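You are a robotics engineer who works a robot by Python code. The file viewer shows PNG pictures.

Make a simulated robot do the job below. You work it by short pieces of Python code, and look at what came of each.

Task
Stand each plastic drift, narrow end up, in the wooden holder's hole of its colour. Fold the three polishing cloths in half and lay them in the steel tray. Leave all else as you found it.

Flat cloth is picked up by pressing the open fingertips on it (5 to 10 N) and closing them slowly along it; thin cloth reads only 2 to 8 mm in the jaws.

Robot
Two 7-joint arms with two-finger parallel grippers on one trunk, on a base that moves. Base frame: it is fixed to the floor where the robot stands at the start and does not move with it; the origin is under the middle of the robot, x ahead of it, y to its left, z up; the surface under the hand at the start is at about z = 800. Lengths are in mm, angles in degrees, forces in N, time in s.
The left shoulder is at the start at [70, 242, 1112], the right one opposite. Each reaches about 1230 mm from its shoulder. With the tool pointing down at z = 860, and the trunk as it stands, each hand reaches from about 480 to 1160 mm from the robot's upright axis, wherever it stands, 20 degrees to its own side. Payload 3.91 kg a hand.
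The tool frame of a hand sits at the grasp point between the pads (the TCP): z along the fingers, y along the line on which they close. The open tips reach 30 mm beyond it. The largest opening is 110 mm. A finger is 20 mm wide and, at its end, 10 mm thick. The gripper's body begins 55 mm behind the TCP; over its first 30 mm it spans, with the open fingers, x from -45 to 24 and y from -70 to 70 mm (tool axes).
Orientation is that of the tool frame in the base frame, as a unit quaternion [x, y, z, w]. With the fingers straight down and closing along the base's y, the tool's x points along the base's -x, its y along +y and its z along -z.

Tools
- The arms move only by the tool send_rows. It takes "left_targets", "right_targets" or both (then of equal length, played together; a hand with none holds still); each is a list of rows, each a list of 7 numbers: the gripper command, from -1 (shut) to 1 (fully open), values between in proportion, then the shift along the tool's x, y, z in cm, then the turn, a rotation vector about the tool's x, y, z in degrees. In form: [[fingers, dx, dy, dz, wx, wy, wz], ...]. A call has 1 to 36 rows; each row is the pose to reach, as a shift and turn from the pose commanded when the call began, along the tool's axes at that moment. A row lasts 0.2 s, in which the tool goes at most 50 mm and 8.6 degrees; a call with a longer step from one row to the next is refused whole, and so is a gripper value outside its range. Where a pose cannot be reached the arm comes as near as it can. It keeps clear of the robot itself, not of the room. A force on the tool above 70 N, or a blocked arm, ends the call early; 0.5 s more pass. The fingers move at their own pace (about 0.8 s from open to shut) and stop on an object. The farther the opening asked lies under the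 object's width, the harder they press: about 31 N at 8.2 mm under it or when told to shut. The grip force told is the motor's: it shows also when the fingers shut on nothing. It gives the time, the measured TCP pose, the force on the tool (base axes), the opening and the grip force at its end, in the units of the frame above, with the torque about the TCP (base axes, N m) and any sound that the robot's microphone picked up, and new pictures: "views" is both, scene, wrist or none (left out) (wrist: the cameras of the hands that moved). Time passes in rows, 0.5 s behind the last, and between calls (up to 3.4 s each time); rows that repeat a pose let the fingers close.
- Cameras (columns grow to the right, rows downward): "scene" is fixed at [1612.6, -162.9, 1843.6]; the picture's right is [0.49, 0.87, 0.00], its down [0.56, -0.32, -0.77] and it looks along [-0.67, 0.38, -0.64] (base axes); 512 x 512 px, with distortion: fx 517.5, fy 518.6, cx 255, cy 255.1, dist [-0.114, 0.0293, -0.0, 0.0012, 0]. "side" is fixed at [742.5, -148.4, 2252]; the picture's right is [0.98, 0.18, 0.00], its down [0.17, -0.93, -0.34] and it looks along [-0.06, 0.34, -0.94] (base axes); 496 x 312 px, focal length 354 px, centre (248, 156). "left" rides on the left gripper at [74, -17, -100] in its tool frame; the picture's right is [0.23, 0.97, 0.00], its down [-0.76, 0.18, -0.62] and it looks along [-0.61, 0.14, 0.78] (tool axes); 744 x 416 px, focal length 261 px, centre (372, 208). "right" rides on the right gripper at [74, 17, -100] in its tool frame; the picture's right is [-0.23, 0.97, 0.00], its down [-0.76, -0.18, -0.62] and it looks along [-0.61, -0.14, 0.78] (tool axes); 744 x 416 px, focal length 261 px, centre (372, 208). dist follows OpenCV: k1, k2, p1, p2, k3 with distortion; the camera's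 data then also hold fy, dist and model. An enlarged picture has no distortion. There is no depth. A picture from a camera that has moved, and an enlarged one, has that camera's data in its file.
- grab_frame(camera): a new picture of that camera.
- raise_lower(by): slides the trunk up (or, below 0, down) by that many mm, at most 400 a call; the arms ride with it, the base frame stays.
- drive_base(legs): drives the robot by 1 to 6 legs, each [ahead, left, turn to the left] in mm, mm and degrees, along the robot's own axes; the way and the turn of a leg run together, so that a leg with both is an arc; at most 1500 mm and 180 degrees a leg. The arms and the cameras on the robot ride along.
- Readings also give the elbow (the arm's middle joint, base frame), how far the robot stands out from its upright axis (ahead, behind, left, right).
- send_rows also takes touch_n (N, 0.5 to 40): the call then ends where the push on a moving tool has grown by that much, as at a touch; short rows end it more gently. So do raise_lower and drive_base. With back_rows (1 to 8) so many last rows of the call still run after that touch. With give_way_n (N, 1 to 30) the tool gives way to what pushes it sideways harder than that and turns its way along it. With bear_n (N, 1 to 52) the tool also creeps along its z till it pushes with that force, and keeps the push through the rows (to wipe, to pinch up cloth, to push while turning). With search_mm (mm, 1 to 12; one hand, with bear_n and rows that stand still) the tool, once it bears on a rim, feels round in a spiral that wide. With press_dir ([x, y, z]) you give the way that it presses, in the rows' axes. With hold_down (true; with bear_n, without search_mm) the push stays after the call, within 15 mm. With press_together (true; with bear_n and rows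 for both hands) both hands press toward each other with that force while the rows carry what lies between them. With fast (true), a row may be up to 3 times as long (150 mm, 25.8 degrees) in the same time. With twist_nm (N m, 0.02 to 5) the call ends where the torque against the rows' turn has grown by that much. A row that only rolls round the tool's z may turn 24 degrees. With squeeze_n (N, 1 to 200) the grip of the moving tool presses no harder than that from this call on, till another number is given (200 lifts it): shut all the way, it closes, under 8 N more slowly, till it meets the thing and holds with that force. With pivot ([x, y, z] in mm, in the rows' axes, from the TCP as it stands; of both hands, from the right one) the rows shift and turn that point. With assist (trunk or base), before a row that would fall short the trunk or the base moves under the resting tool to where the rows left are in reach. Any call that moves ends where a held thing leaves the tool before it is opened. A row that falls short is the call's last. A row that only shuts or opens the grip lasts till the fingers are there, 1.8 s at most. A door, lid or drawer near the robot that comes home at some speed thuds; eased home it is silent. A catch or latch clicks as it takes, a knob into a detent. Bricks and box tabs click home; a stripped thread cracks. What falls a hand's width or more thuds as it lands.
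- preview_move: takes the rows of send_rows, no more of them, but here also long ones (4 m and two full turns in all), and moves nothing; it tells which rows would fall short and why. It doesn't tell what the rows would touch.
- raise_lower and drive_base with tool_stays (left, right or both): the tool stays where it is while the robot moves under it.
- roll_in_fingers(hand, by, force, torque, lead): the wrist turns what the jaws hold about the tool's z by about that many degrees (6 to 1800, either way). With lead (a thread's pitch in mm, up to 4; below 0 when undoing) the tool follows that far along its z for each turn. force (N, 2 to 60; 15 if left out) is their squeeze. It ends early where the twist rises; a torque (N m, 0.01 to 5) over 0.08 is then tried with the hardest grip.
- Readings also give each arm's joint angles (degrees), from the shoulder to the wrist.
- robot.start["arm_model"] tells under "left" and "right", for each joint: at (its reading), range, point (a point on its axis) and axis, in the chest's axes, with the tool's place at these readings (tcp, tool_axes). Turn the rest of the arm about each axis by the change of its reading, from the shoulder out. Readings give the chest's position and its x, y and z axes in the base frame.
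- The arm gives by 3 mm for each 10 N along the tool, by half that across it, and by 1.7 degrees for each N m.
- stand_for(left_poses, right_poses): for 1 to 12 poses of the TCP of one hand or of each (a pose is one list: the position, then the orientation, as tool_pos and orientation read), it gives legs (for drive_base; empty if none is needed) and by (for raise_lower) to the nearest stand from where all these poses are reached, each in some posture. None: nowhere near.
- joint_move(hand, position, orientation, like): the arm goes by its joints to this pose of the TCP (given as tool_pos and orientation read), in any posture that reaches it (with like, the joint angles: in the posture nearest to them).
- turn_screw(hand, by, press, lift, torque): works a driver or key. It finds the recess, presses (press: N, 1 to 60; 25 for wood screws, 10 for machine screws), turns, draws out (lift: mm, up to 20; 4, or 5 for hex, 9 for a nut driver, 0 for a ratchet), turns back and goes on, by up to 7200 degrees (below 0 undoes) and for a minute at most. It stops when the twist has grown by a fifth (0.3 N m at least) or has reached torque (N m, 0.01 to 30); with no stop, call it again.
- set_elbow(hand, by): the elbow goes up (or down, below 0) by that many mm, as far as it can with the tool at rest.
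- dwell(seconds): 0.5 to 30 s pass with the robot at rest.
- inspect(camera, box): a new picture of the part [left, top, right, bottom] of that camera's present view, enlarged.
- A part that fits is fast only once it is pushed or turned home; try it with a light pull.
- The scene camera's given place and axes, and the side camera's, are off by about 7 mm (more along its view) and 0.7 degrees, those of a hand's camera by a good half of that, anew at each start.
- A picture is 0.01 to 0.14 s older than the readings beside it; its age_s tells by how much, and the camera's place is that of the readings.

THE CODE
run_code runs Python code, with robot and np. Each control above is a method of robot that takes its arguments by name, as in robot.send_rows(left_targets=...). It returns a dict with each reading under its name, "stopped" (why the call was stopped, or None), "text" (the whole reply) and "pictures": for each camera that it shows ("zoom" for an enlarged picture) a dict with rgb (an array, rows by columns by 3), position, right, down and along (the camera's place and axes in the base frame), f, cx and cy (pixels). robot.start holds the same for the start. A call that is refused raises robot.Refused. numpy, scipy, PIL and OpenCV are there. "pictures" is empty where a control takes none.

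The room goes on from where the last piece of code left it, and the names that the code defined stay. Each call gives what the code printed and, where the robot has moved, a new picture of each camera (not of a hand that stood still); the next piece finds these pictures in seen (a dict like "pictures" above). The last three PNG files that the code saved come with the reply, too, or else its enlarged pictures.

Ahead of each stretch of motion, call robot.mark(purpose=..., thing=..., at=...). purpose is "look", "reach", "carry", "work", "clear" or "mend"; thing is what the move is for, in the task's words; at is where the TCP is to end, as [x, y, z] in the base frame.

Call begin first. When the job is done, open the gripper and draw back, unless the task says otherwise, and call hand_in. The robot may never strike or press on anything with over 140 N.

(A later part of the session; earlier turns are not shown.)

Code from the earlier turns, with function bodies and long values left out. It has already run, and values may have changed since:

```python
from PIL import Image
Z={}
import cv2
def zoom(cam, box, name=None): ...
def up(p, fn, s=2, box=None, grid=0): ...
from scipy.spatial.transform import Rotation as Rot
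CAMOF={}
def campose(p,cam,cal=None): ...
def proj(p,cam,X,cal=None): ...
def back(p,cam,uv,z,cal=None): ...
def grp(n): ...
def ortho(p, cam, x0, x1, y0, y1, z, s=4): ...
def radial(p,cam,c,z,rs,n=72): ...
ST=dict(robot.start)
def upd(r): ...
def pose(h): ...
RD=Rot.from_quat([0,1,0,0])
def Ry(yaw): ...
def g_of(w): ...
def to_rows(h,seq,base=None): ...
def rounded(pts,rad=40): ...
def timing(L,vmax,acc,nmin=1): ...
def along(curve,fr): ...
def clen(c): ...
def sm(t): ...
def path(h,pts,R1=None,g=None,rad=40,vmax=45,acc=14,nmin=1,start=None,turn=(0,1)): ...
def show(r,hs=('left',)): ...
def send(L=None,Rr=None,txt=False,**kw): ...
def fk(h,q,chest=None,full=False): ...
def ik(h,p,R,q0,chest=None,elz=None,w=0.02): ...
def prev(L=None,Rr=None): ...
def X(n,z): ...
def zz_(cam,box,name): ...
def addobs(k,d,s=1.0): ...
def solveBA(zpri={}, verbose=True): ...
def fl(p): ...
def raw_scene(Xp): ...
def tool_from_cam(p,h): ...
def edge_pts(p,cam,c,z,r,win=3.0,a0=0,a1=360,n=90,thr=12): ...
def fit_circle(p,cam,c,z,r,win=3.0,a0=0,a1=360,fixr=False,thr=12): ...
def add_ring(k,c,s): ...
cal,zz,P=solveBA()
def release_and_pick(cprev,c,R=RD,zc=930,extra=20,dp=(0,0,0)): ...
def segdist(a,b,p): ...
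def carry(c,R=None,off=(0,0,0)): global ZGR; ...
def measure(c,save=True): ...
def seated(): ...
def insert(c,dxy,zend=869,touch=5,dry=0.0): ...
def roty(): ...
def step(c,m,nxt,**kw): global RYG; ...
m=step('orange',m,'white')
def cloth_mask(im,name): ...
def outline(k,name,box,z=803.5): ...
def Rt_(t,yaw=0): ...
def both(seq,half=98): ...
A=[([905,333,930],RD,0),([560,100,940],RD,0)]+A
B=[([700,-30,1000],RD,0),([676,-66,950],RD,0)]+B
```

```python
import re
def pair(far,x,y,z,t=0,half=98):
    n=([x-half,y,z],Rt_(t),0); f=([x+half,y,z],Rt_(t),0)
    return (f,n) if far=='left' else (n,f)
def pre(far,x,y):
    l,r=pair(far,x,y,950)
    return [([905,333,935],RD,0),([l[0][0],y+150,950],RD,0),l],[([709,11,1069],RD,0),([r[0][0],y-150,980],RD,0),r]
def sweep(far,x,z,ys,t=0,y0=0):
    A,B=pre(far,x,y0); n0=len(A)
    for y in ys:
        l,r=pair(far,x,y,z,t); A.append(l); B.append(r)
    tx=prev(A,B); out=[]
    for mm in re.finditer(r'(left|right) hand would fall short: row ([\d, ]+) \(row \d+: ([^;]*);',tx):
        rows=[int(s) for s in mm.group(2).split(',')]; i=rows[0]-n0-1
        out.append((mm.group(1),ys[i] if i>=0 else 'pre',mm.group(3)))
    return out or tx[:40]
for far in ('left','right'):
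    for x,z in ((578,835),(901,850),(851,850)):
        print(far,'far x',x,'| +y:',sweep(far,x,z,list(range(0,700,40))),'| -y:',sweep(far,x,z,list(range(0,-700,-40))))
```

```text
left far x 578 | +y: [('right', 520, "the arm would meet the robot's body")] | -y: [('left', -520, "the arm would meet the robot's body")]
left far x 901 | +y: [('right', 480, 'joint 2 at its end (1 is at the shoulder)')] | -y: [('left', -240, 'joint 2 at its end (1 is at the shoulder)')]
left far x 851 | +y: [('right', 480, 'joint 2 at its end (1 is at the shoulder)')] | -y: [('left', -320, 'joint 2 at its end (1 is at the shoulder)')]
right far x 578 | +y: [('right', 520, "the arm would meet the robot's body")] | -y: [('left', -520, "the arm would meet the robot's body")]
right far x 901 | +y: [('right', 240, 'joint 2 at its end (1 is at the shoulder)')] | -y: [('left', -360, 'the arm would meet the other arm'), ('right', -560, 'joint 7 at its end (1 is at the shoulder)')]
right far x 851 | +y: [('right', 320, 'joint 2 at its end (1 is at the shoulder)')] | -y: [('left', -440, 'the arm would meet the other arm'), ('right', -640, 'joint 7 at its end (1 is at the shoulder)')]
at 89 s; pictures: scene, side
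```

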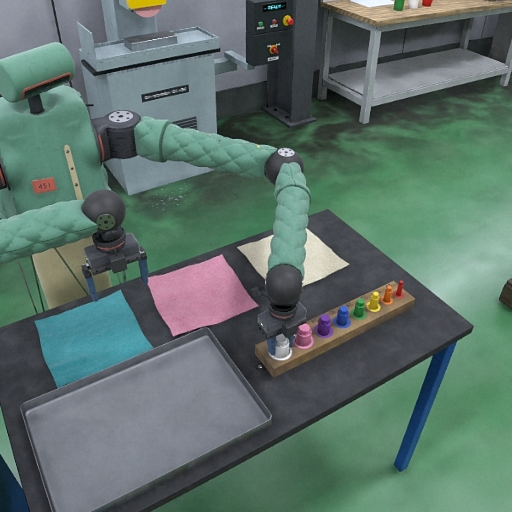

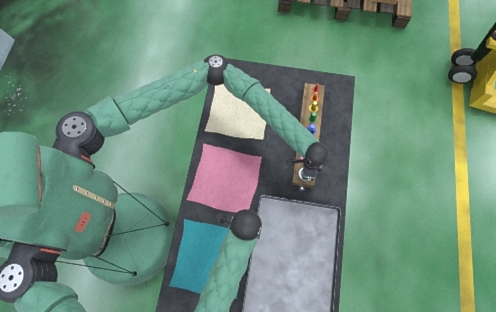

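```python
def path_n(h,pts,n,R1=None,g=0,rad=40,start=None,turn=(0,1),fr=None):
    p0,R0=start or pose(h); R1=R0 if R1 is None else R1
    c=rounded([p0]+list(pts),rad); rv=(R1*R0.inv()).as_rotvec()
    if fr is None:
        v=np.minimum(np.minimum(np.arange(n)+.7,n-np.arange(n)-.4),3.6); fr=np.cumsum(v)/v.sum()
    ft=np.clip((fr-turn[0])/(turn[1]-turn[0]),0,1)
    return [(p,Rot.from_rotvec(rv*t)*R0,g(f) if callable(g) else g) for p,f,t in zip(along(c,fr),fr,ft)]
OPEN=50
pl,Rl=pose('left'); pr,Rr_=pose('right')
nearp=np.array([484,-67,839.]); farp=np.array([680,-68,839.])
A=path('left',[[pl[0],pl[1],935],[490,150,935],[484,-67,895],nearp],RD,0,rad=[28,150,45],vmax=46,acc=11)
A=[(pl,Rl,g_of(54))]+[(p,R,g_of(54) if p[1]>250 else g_of(OPEN)) for p,R,_ in A]
nB=14
B=[(pr,Rr_,1.0)]*(len(A)-nB)+path_n('right',[[680,-68,930],farp],nB,RD,g_of(OPEN),rad=60)
print(len(A),prev(A,B)[:200])
robot.mark(purpose='reach',thing='teal polishing cloth',at=fl(nearp))
r=send(A,B,squeeze_n=200)
```

```text
21 every row is in reach
left [484.5 -67.  838.6] rot [0.34, 0.0, -0.11] F [0.1, -0.1, 0.1] M [0.02, 0.02, 0.02] w 50.4 gf 0.0 q [82.5, 23.4, -93.1, 129.1, 80.4, -90.1, 105.8]
right [679.4 -68.7 840.4] rot [0.23, 0.0, 0.0] F [-0.3, 0.3, 0.1] M [-0.04, -0.05, -0.01] w 50.0 gf 0.0 q [84.9, 37.8, -92.2, 114.2, -96.4, 86.5, -103.3]
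stopped: None | t 94.2
  >> left joints allow a turn about the tool's z of: [270.0, -70.0] / right joints allow a turn about the tool's z of: [280.0, -60.0]
at 94 s; pictures: scene, right, left, side
```

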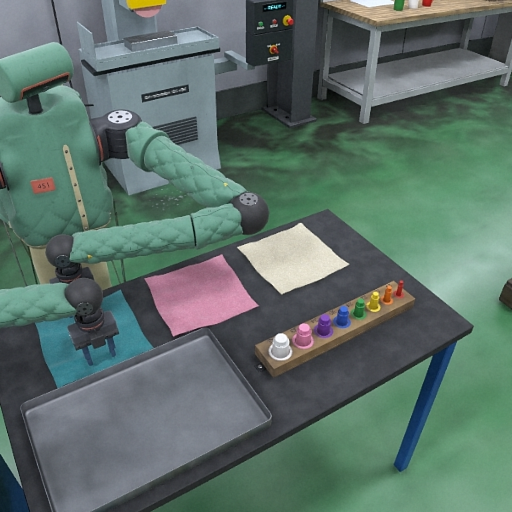

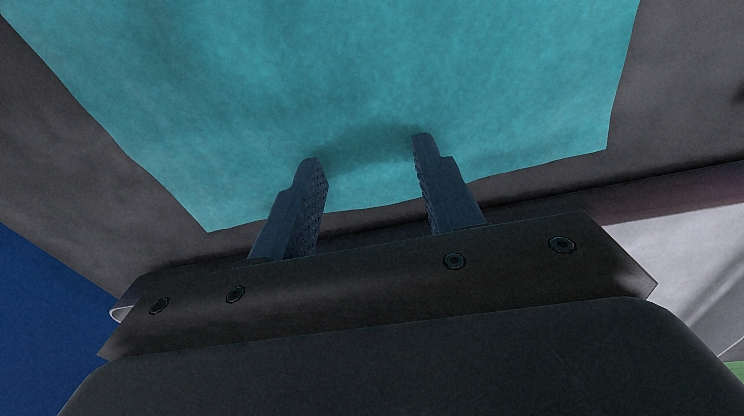

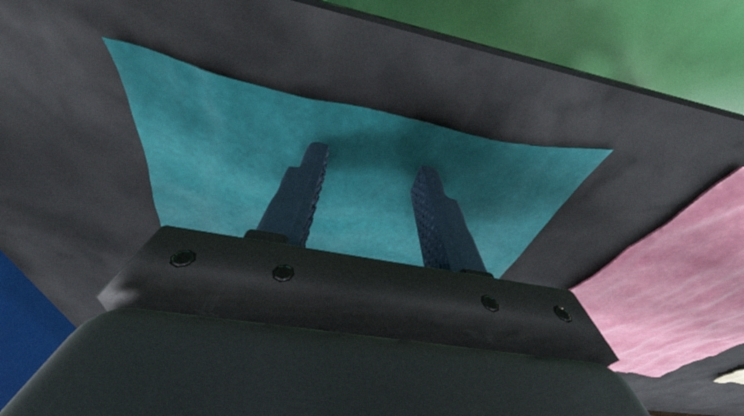

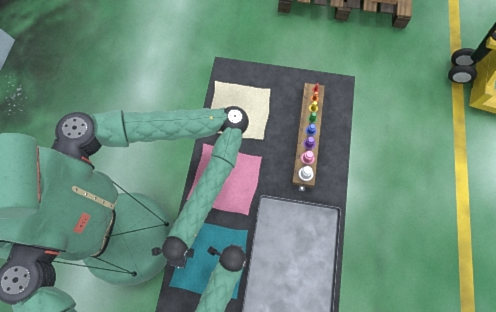

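```python
def pinch(name,nwait=5):
    pl,Rl=pose('left'); robot.mark(purpose='work',thing=name+' polishing cloth',at=fl([pl[0],pl[1],833]))
    gs=[g_of(OPEN)]*nwait+[g_of(w) for w in (44,38,32,26,20,14)]+[-1]
    rows=[[g,0,0,0,0,0,0] for g in gs]
    r=upd(robot.send_rows(left_targets=rows,right_targets=rows,bear_n=7)); show(r,('left','right')); print(r['text'][-400:]); return r
r=pinch('teal')
```

```text
left [485.5 -67.2 831.4] rot [0.0, 0.34, -0.11] F [-0.5, 0.1, 1.3] M [0.01, 0.07, 0.01] w 19.2 gf 0.6 q [81.8, 23.5, -93.3, 128.8, 79.8, -89.6, 105.5]
right [679.4 -69.4 831.7] rot [0.23, 0.11, -0.11] F [-0.9, 0.8, 2.6] M [-0.07, -0.03, 0.0] w 18.9 gf 0.7 q [84.3, 37.8, -92.5, 113.9, -97.0, 86.2, -103.4]
stopped: stopped in row 10 (right hand): the held thing left the tool; the commanded pose is now the measured one | t 97.1
allow a turn about the tool's z of: [280.0, -60.0]
trunk travel left (down, up): [-556.0, 384.0]
robot x, y, heading: [-2.9, 2.3, 0.2]
stands out: [730.0, 270.0, 500.0, 620.0]
chest position: [10.6, -1.1, 1110.6]
chest axes: [[1.0, -0.0002, -0.0095], [0.0002, 1.0, 0.001], [0.0095, -0.001, 1.0]]
stopped in row 10 (right hand): the held thing left the tool; the commanded pose is now the measured one
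at 97 s; pictures: scene, right, left, side
```

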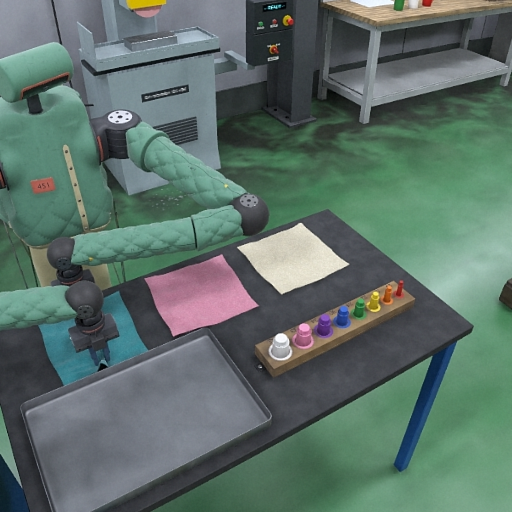

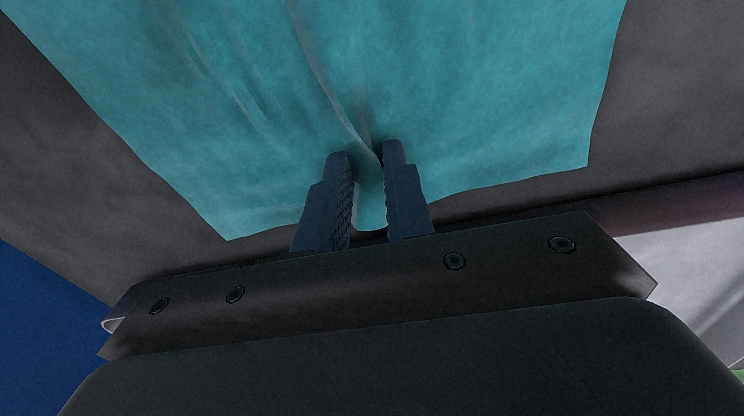

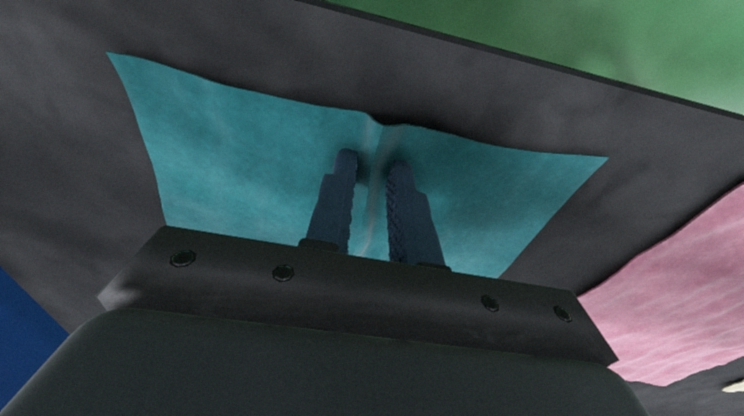

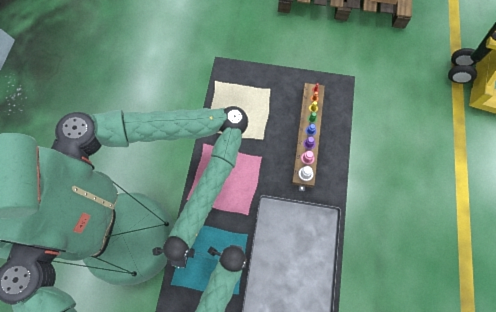

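```python
zz_('left',[270,90,490,260],'t1'); zz_('right',[260,90,480,260],'t2'); zz_('scene',[45,310,145,410],'t3')
up(Z['t1'],'a.png',1.5); up(Z['t2'],'b.png',1.5); up(Z['t3'],'c.png',2)
```

```text
at 97 s; pictures: a.png, b.png, c.png
```

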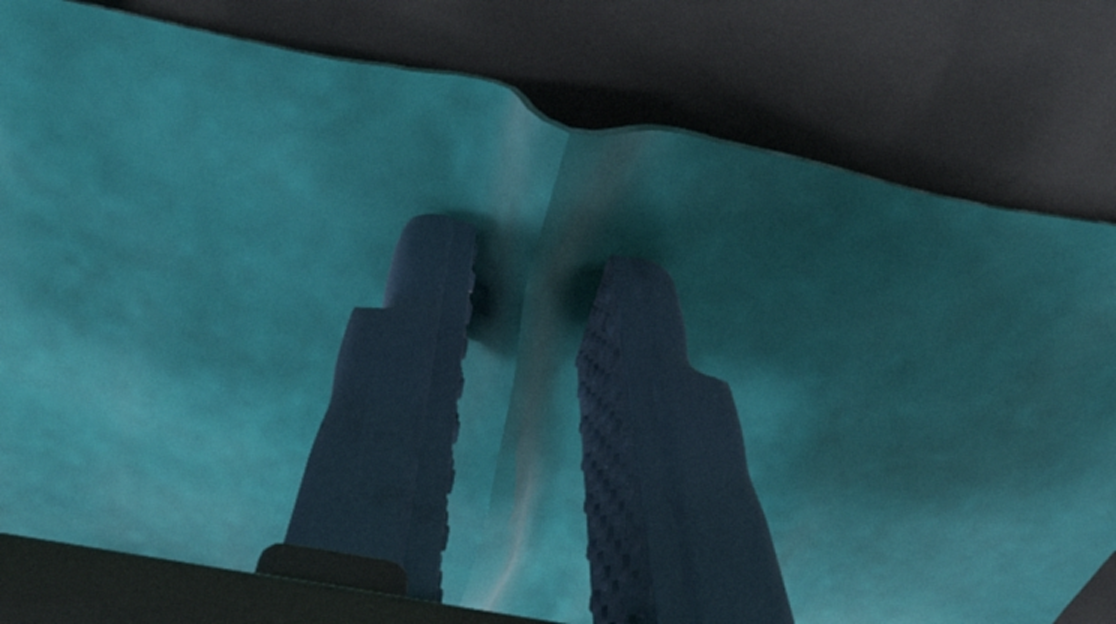

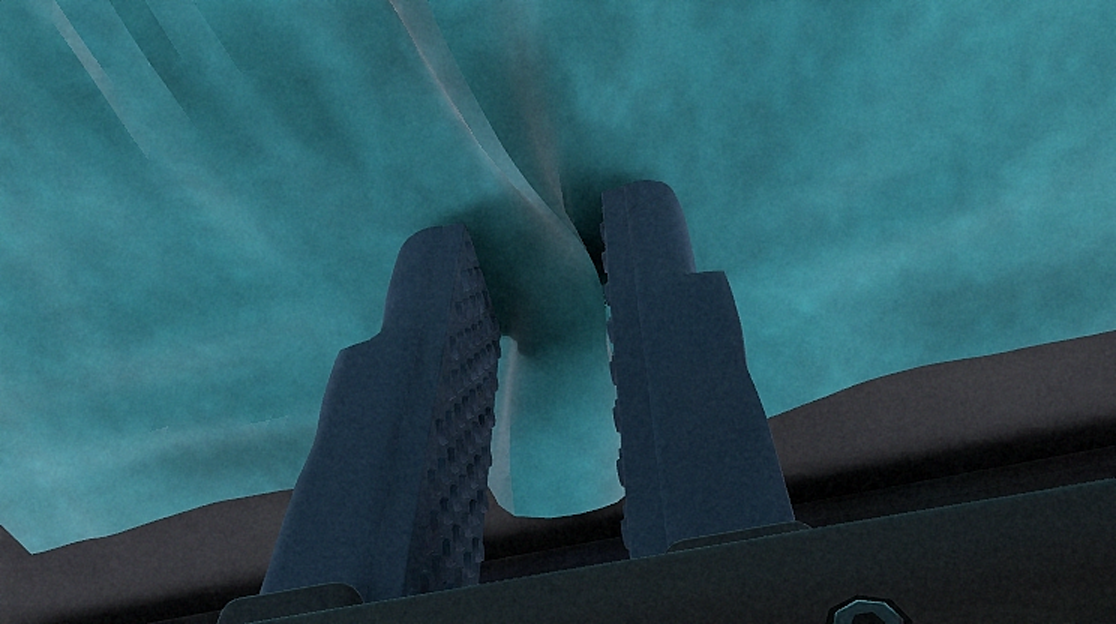

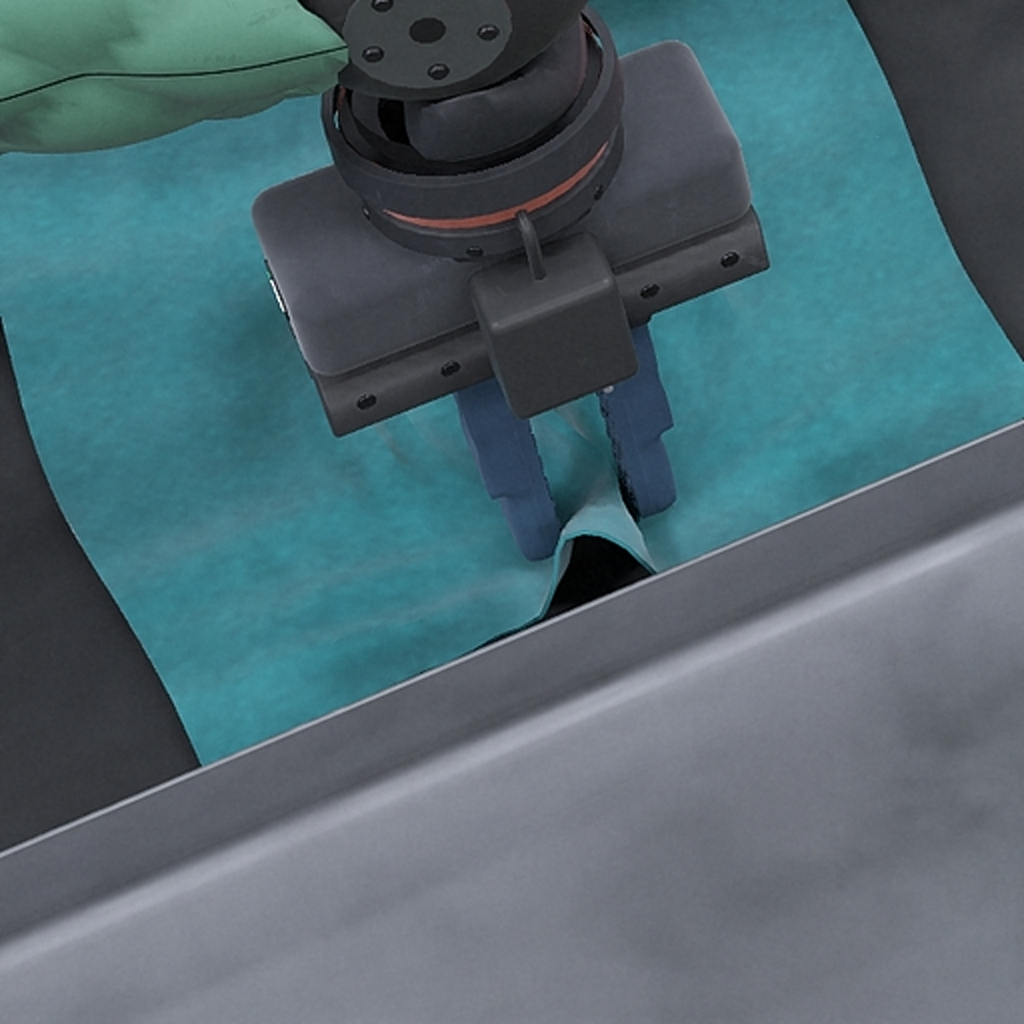

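```python
print('near corners',back(seen['left'],'left',np.array([[107,53],[608,157]]),803),'far',back(seen['right'],'right',np.array([[226,240],[587,166]]),803))
pl,_=pose('left'); robot.mark(purpose='work',thing='teal polishing cloth',at=fl(pl))
rows=[[g_of(19),0,0,0,0,0,0]]*2+[[-1,0,0,0,0,0,0]]
r=upd(robot.send_rows(left_targets=rows,right_targets=rows,bear_n=8)); show(r,('left','right'))
zz_('left',[270,90,490,260],'t1'); zz_('right',[260,90,480,260],'t2')
up(Z['t1'],'a.png',1.5); up(Z['t2'],'b.png',1.5)
```

```text
near corners [[ 454.5 -191.3  803. ]
 [ 447.    55.3  803. ]] far [[ 713.8 -178.7  803. ]
 [ 709.9   49.6  803. ]]
left [485.4 -67.5 831.2] rot [0.0, 0.23, -0.11] F [-0.1, -0.2, 8.6] M [0.04, 0.06, 0.0] w 2.4 gf 12.7 q [81.7, 23.5, -93.3, 128.7, 79.6, -89.7, 105.3]
right [679.3 -69.8 831.9] rot [0.0, 0.11, -0.11] F [-2.1, -2.7, 8.2] M [-0.19, 0.02, -0.02] w 7.3 gf 21.0 q [84.2, 37.7, -92.5, 113.8, -97.0, 86.3, -103.4]
stopped: None | t 102.7
at 103 s; pictures: scene, right, left, side, a.png, b.png
```

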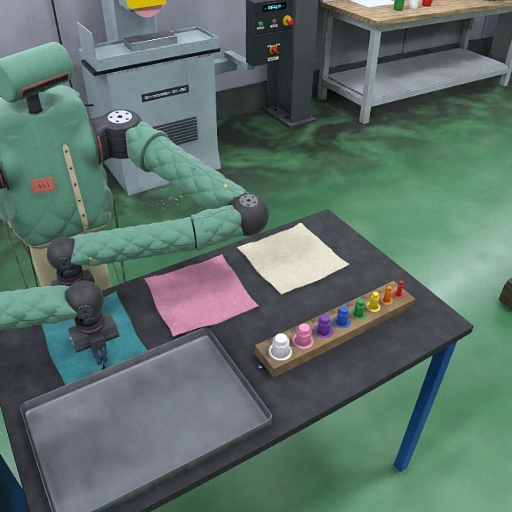

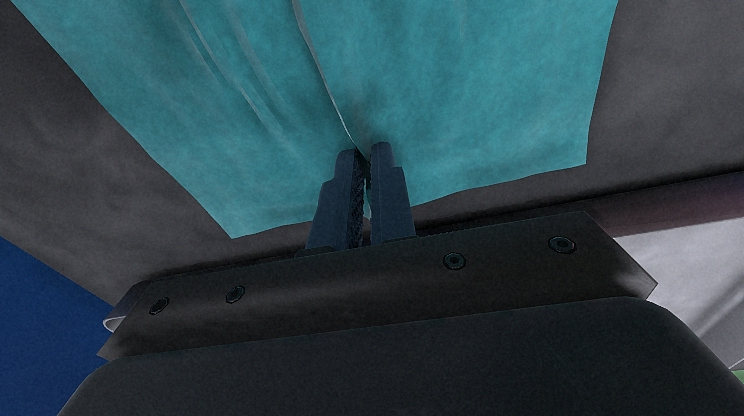

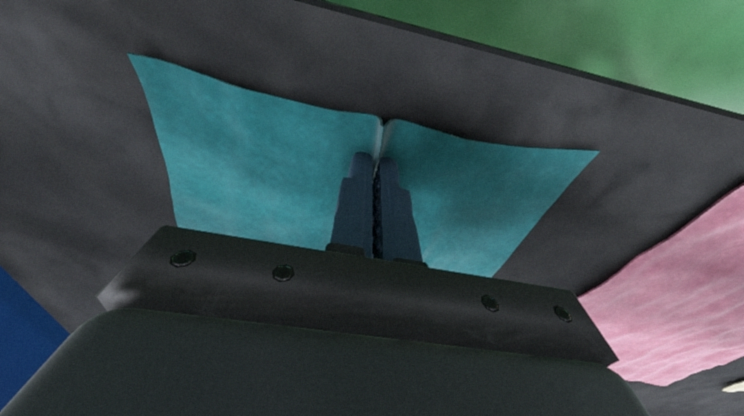

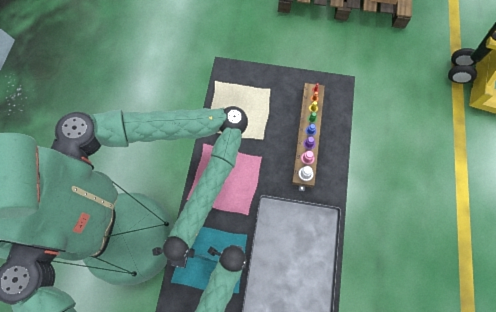

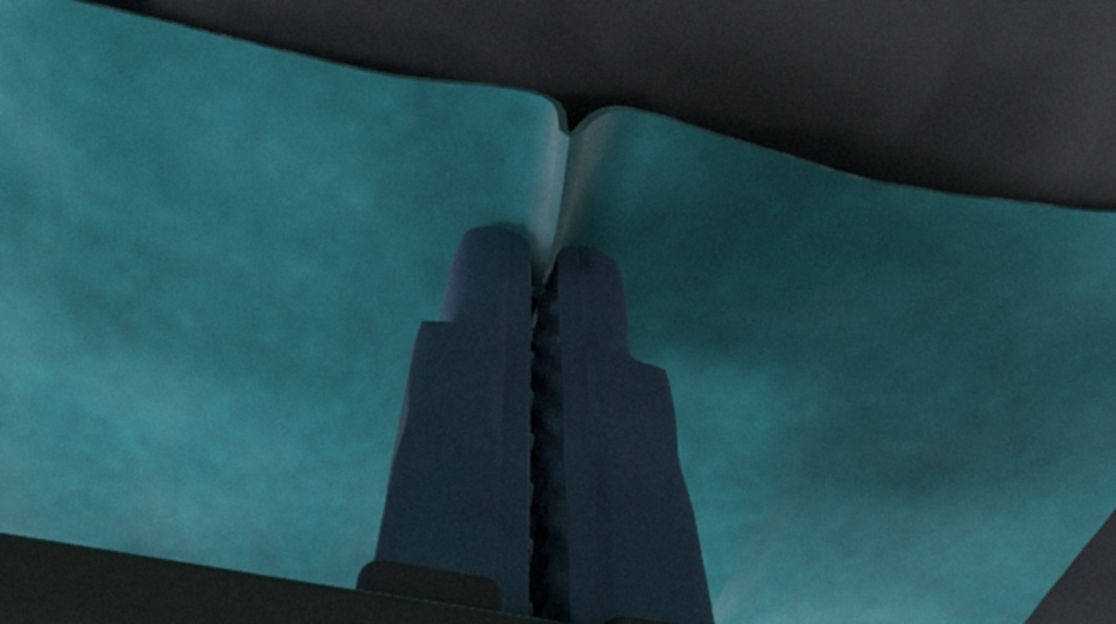

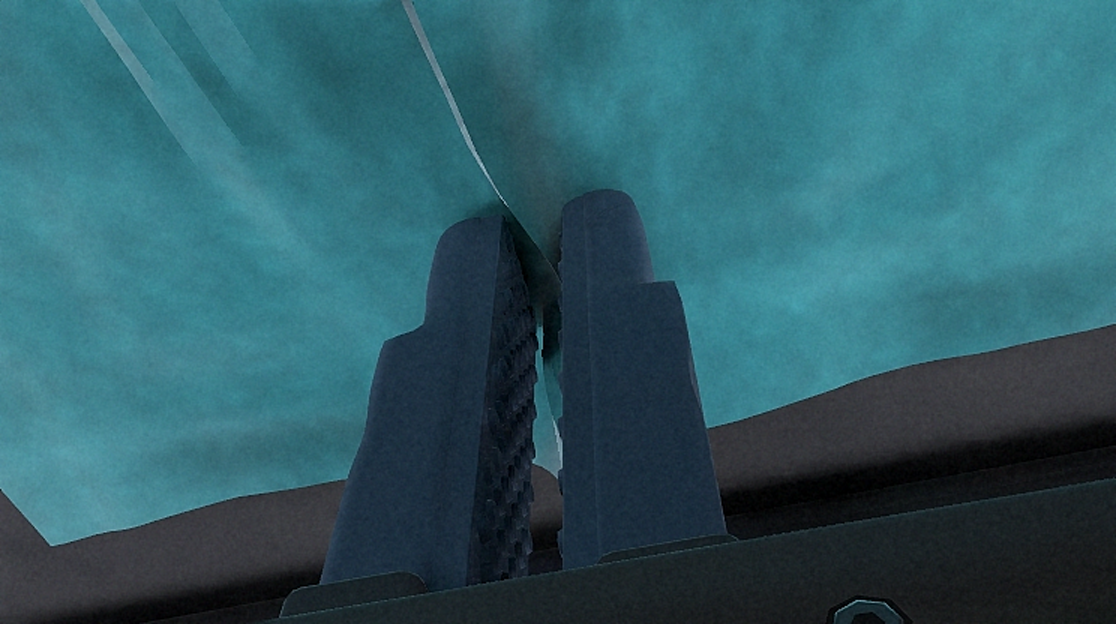

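```python
def duo(pts,g=-1,rad=40,vmax=40,acc=10,t1=None,turn=(0,1),nmin=1,yaw1=None,half1=None):
    # pts: way of the middle between the two TCPs; the hands keep their spacing
    pl,Rl=pose('left'); pr,Rr_=pose('right'); mid=(pl+pr)/2; d=(pr-pl)/2
    c=rounded([mid]+list(pts),rad); fr=timing(clen(c),vmax,acc,nmin); M=along(c,fr); A=[];B=[]
    h0=np.linalg.norm(d[:2]); y0=np.degrees(np.arctan2(d[1],d[0]))
    for m_,f in zip(M,fr):
        ft=np.clip((f-turn[0])/(turn[1]-turn[0]),0,1)
        y=y0 if yaw1 is None else y0+(yaw1-y0)*ft; hh=h0 if half1 is None else h0+(half1-h0)*f
        dd=np.array([hh*np.cos(np.radians(y)),hh*np.sin(np.radians(y)),d[2]*(1-f)])
        out=[]
        for R0 in (Rl,Rr_):
            R1=R0 if (t1 is None and yaw1 is None) else Rt_(t1 or 0,yaw1 or 0)
            out.append(Rot.from_rotvec((R1*R0.inv()).as_rotvec()*ft)*R0)
        A.append((m_-dd,out[0],g)); B.append((m_+dd,out[1],g))
    return A,B
mid=(pose('left')[0]+pose('right')[0])/2
A,B=duo([[mid[0],mid[1],1005]],vmax=24,acc=6)
robot.mark(purpose='work',thing='teal polishing cloth',at=fl(A[-1][0]))
r=send(A,B)
zz_('scene',[20,230,180,390],'t3'); up(Z['t3'],'c.png',2)
```

```text
left [ 485.5  -67.1 1001.5] rot [0.11, 0.23, -0.11] F [0.7, -0.2, -0.5] M [0.01, 0.02, 0.01] w 2.4 gf 12.8 q [92.1, 22.9, -81.3, 129.1, 97.2, -96.3, 106.6]
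right [ 679.7  -70.4 1002.8] rot [0.23, 0.11, -0.11] F [-0.6, 0.1, 0.1] M [0.0, -0.01, 0.0] w 2.4 gf 6.1 q [93.9, 37.8, -84.9, 114.2, -84.6, 95.3, -103.1]
stopped: None | t 105.5
  >> left joints allow a turn about the tool's z of: [270.0, -70.0] / right joints allow a turn about the tool's z of: [280.0, -60.0]
at 106 s; pictures: scene, right, left, side, c.png
```

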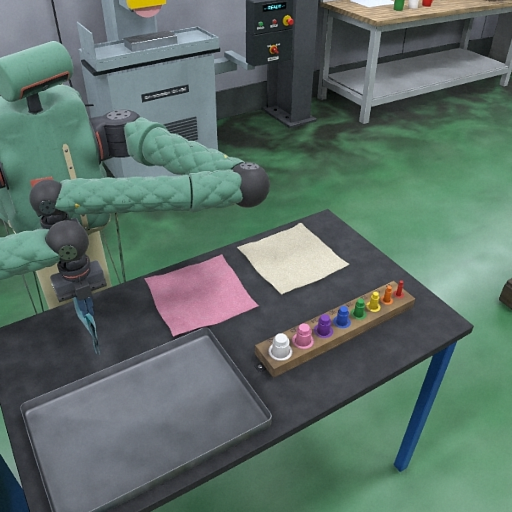

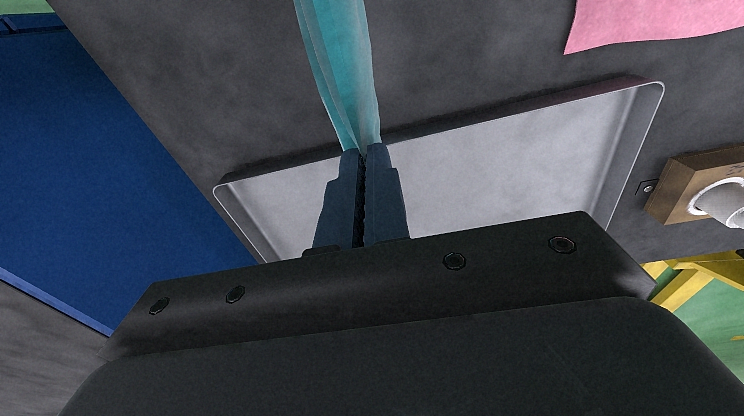

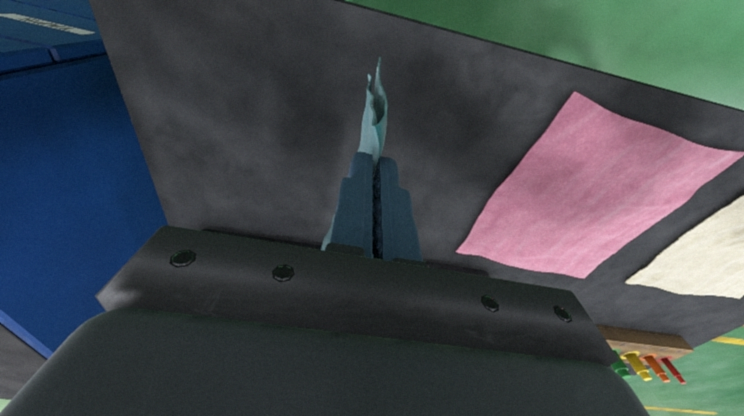

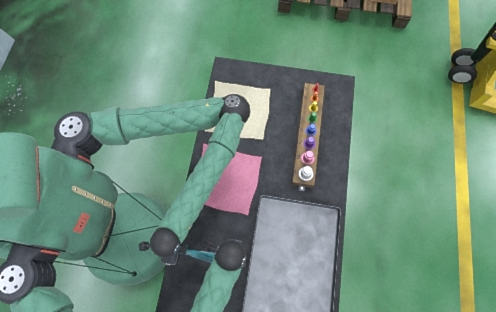

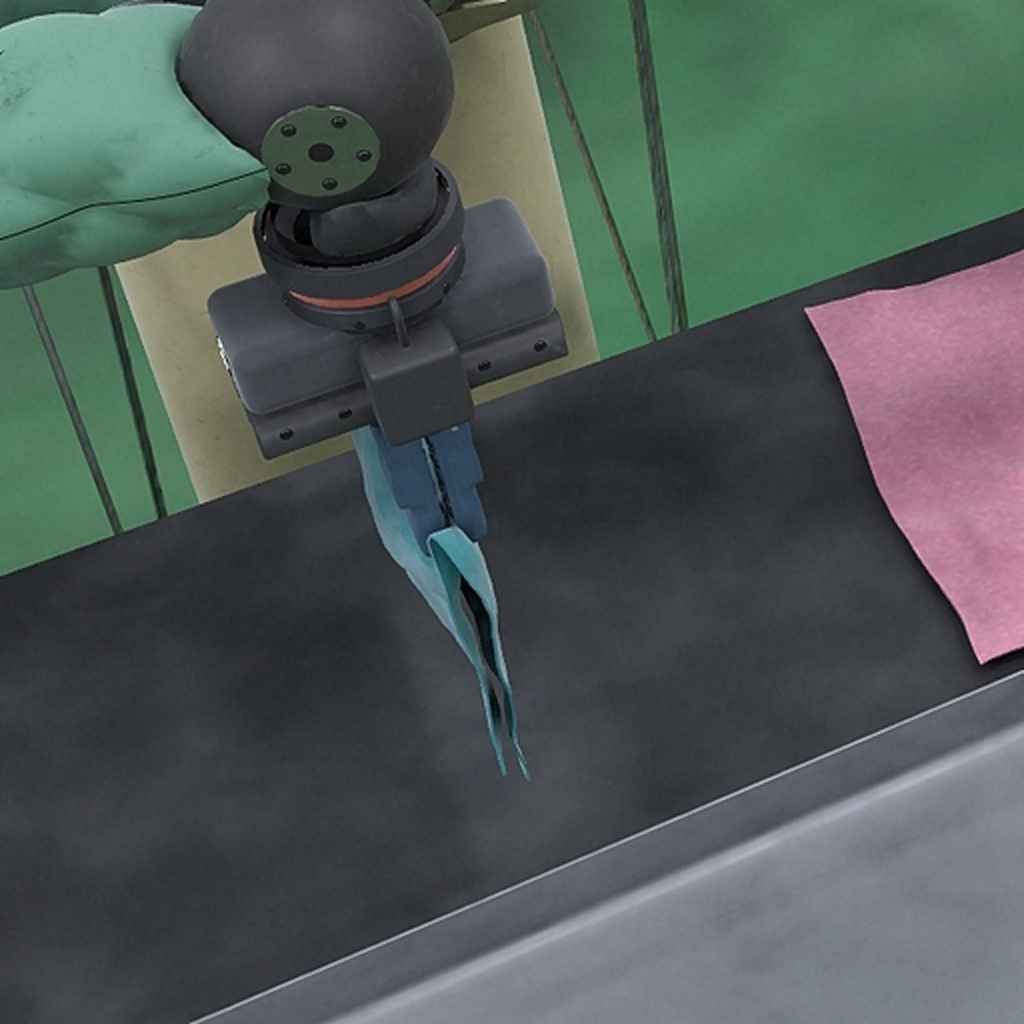

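```python
XT=902
def layplan(yf,t=12,zend=843):
    return [[XT,yf+192,1002],[XT,yf+160,952],[XT,yf+102,922],[XT,yf,zend]]
A,B=duo(layplan(-250),rad=[70,25,40],vmax=32,acc=7,t1=12,yaw1=0.8,turn=(.6,1))
print(len(A)); 
for a,b in zip(A,B): print((a[0]+b[0])/2,end=' ')
tx=prev(A+[(A[-1][0]+[0,-14,0],A[-1][1],0),(A[-1][0]+[0,-20,80],RD,0)],B+[(B[-1][0]+[0,-14,0],B[-1][1],0),(B[-1][0]+[0,-20,80],RD,0)]); print(tx[:300])
```

```text
22
[ 587.4  -68.6 1002.1] [ 599.   -68.2 1002.1] [ 617.5  -67.6 1002.1] [ 642.8  -66.7 1002.1] [ 674.   -65.7 1002.1] [ 705.3  -64.6 1002.1] [ 736.5  -63.6 1002.1] [ 767.8  -62.5 1002.1] [ 799.   -61.5 1002. ] [ 830.3  -60.4 1002. ] [ 861.5  -60.3 1000.6] [891.2 -64.3 992.7] [902.  -78.9 969.6] [ 902.  -100.8  947.5] [ 902.  -128.   932.2] [ 902.  -154.6  915.7] [ 902.  -179.9  897.3] [ 902.  -204.6  878.2] [ 902.  -224.   863.1] [ 902.  -238.1  852.2] [ 902.  -246.8  845.5] [ 902. -250.  843.] every row is in reach
at 106 s; pictures: scene, side
```

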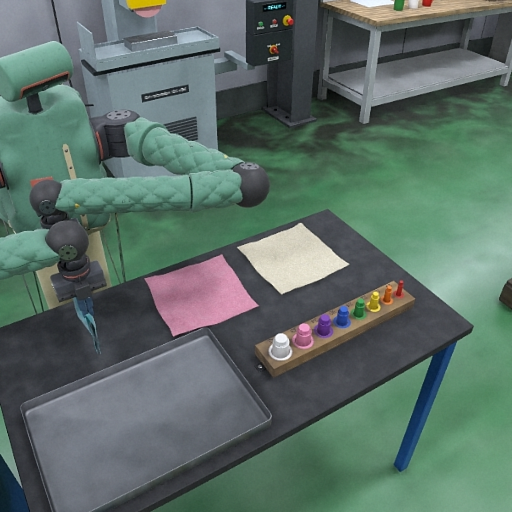

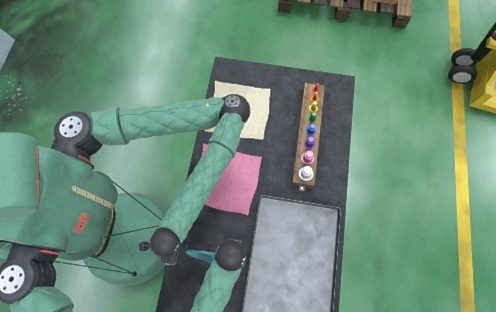

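```python
A,B=duo(layplan(-250),rad=[70,25,40],vmax=28,acc=6,t1=12,yaw1=0.8,turn=(.6,1))
robot.mark(purpose='carry',thing='teal polishing cloth',at=fl(A[-1][0]))
r=send(A,B)
zz_('scene',[10,350,170,510],'t3'); up(Z['t3'],'c.png',2)
```

```text
left [ 804.6 -251.1  843.1] rot [11.82, 0.0, 0.8] F [1.5, -0.4, 0.1] M [0.03, 0.04, 0.03] w 2.4 gf 13.1 q [86.5, -2.9, -92.8, 69.4, 83.5, -97.1, 73.2]
right [ 998.8 -247.8  842.5] rot [12.06, -0.23, 0.8] F [-0.9, -0.2, 1.7] M [-0.01, 0.06, 0.01] w 2.4 gf 6.9 q [82.6, 33.3, -83.7, 64.5, -86.8, 82.6, -150.6]
stopped: None | t 111.4
  >> left joints allow a turn about the tool's z of: [240.0, -100.0] / right joints allow a turn about the tool's z of: [320.0, -20.0]
at 111 s; pictures: scene, right, left, side, c.png
```

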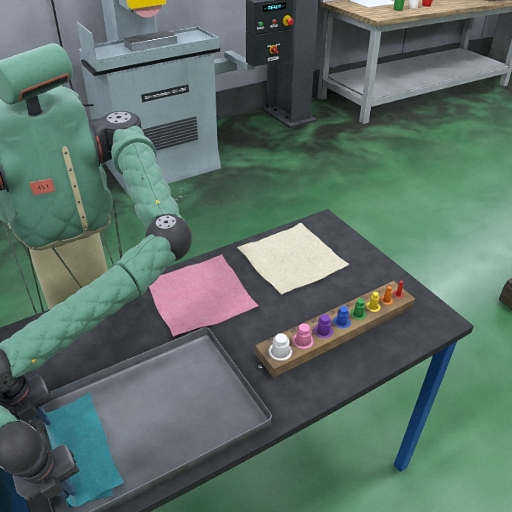

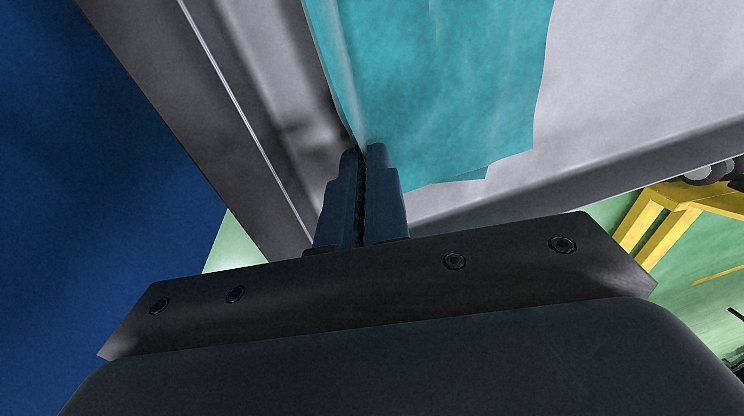

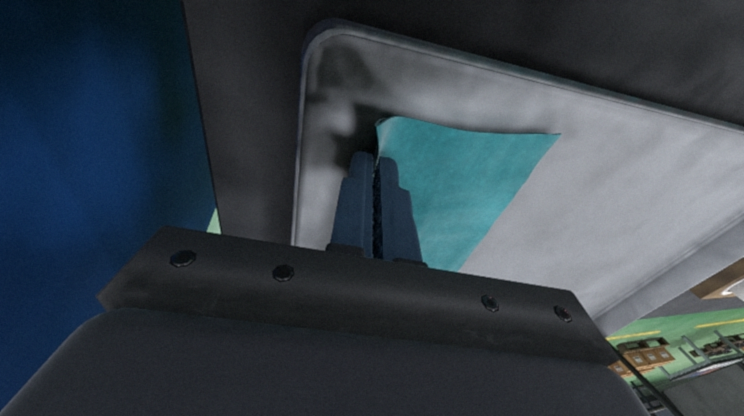

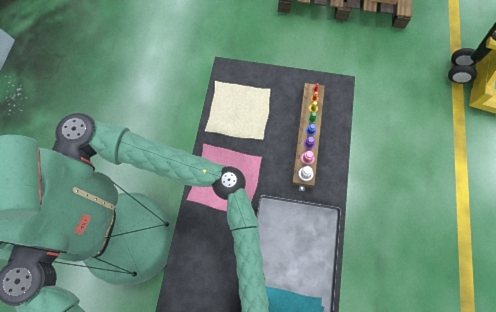

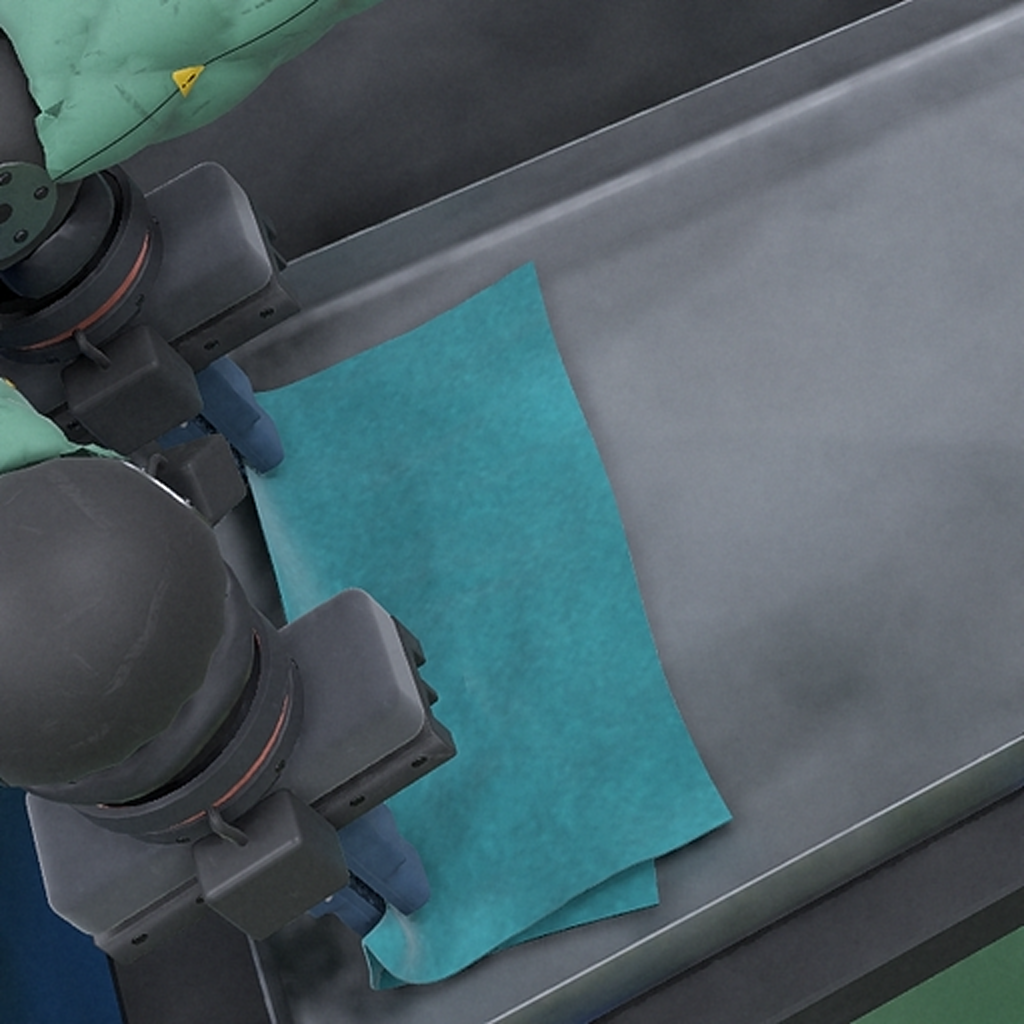

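```python
print(back(Z['t3'],'scene',np.array([[732,819],[657,904],[532,261],[373,989]])/2,806))
zz_('left',[340,80,600,230],'t1'); zz_('right',[290,60,580,220],'t2')
up(Z['t1'],'a.png',2); up(Z['t2'],'b.png',2)
im=ortho(Z['t3'],'scene',740,1070,-290,-60,806,3); Image.fromarray(im).save('c.png')
```

```text
[[1027.8 -134.   806. ]
 [1043.3 -165.7  806. ]
 [ 764.5 -127.7  806. ]
 [1023.3 -256.   806. ]]
at 111 s; pictures: a.png, b.png, c.png
```

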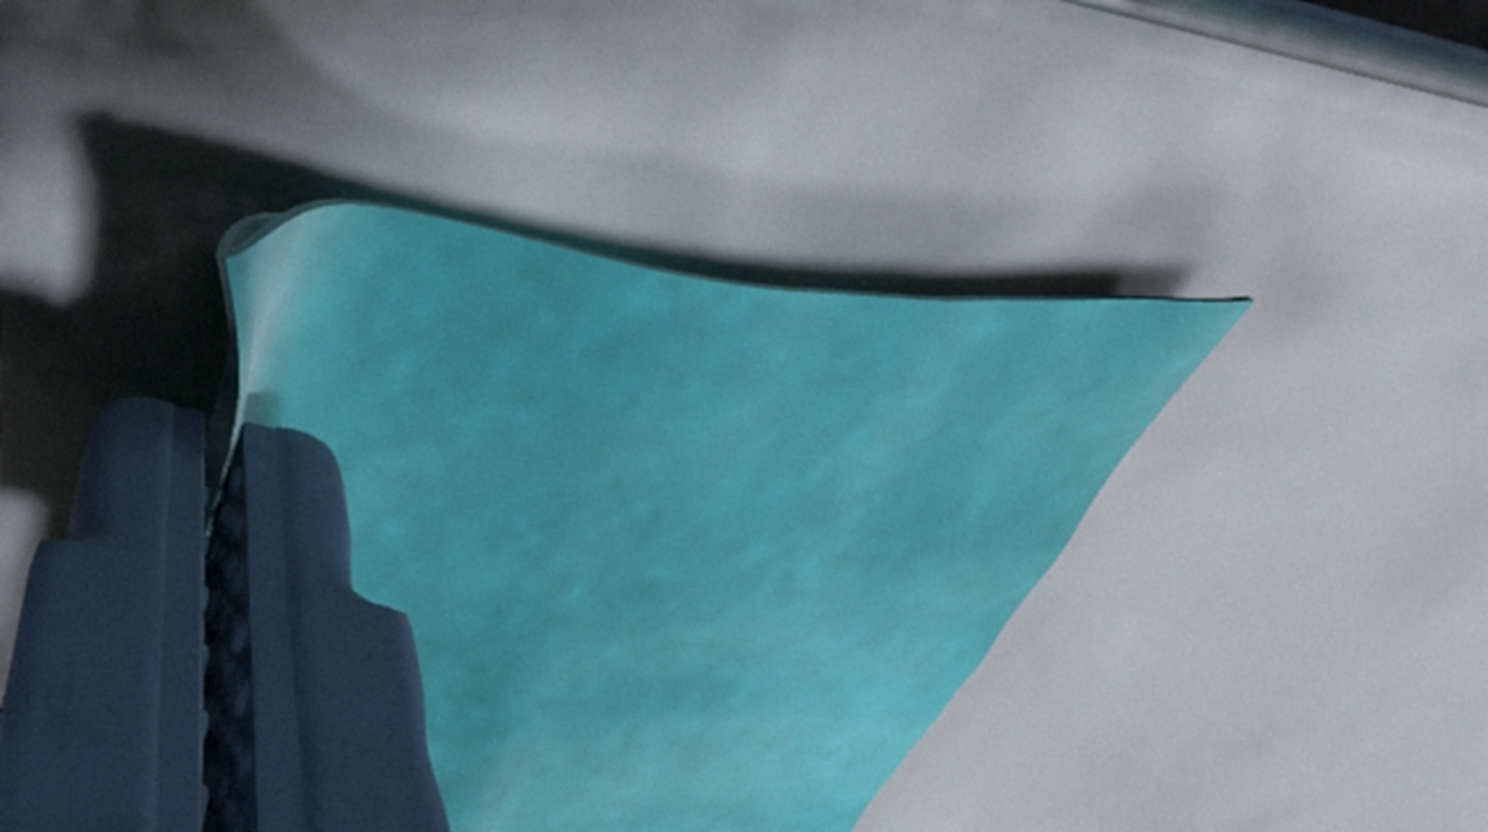

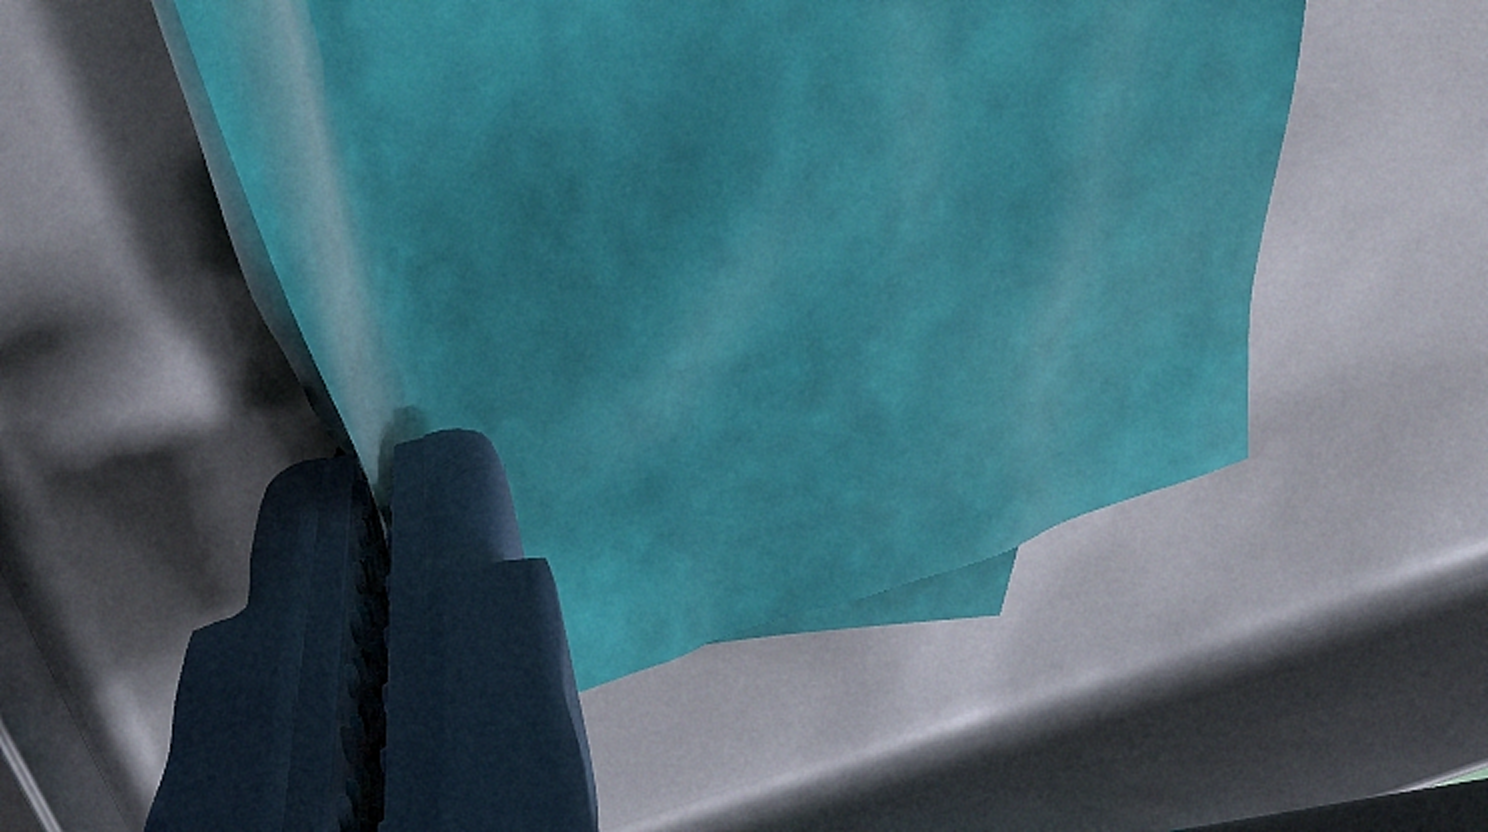

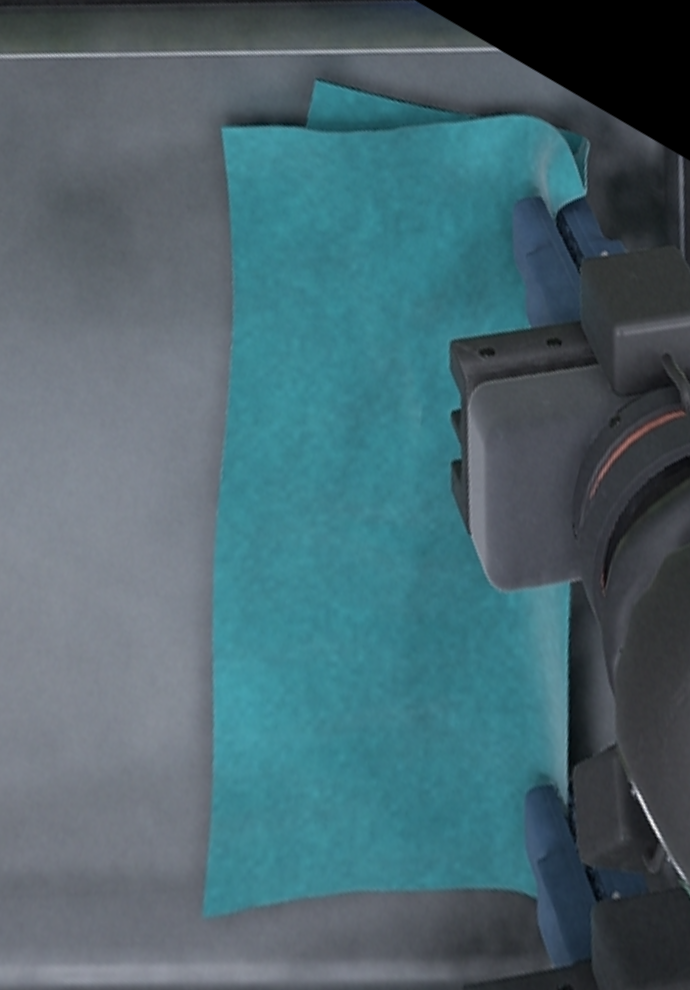

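```python
import os,glob
zz_('scene',[45,455,130,512],'t4'); up(Z['t4'],'a.png',2)
print(sorted(os.listdir('.'))[-45:])
print(back(Z['t2'],'right',np.array([[1248,459],[1001,614]])/2,806), back(Z['t1'],'left',np.array([[1252,299],[1190,270],[1115,275]])/2,803))
# edge waviness of the untouched cloths: hints at the weave's coarseness
zz_('scene',[230,205,360,335],'sE2'); zz_('scene',[135,235,265,365],'sF2')
im=np.vstack([ortho(Z['sE2'],'scene',420,730,440,750,803.5,3)]); Image.fromarray(im).save('b.png')
im=np.vstack([ortho(Z['sF2'],'scene',420,730,110,420,803.5,3)]); Image.fromarray(im).save('c.png')
```

```text
['.link', '.mark', '.new', '.shown', 'a.png', 'b.png', 'c.png', 'dA.png', 'dB.png', 'dC.png', 'dD.png', 'dE.png', 'dF.png', 'l0.png', 'lm.png', 'now.json', 'o1.png', 'o2.png', 'pics', 'printed.txt', 'r0.png', 'sA.png', 'sB.png', 'sC.png', 'sD.png', 'sE.png', 'sF.png', 'sG.png', 'sH.png', 'sm.png']
[[1029.  -132.4  806. ]
 [1041.2 -165.6  806. ]] [[ 767.3 -121.2  803. ]
 [ 765.6 -132.6  803. ]
 [ 767.7 -142.3  803. ]]
at 111 s; pictures: a.png, b.png, c.png
```

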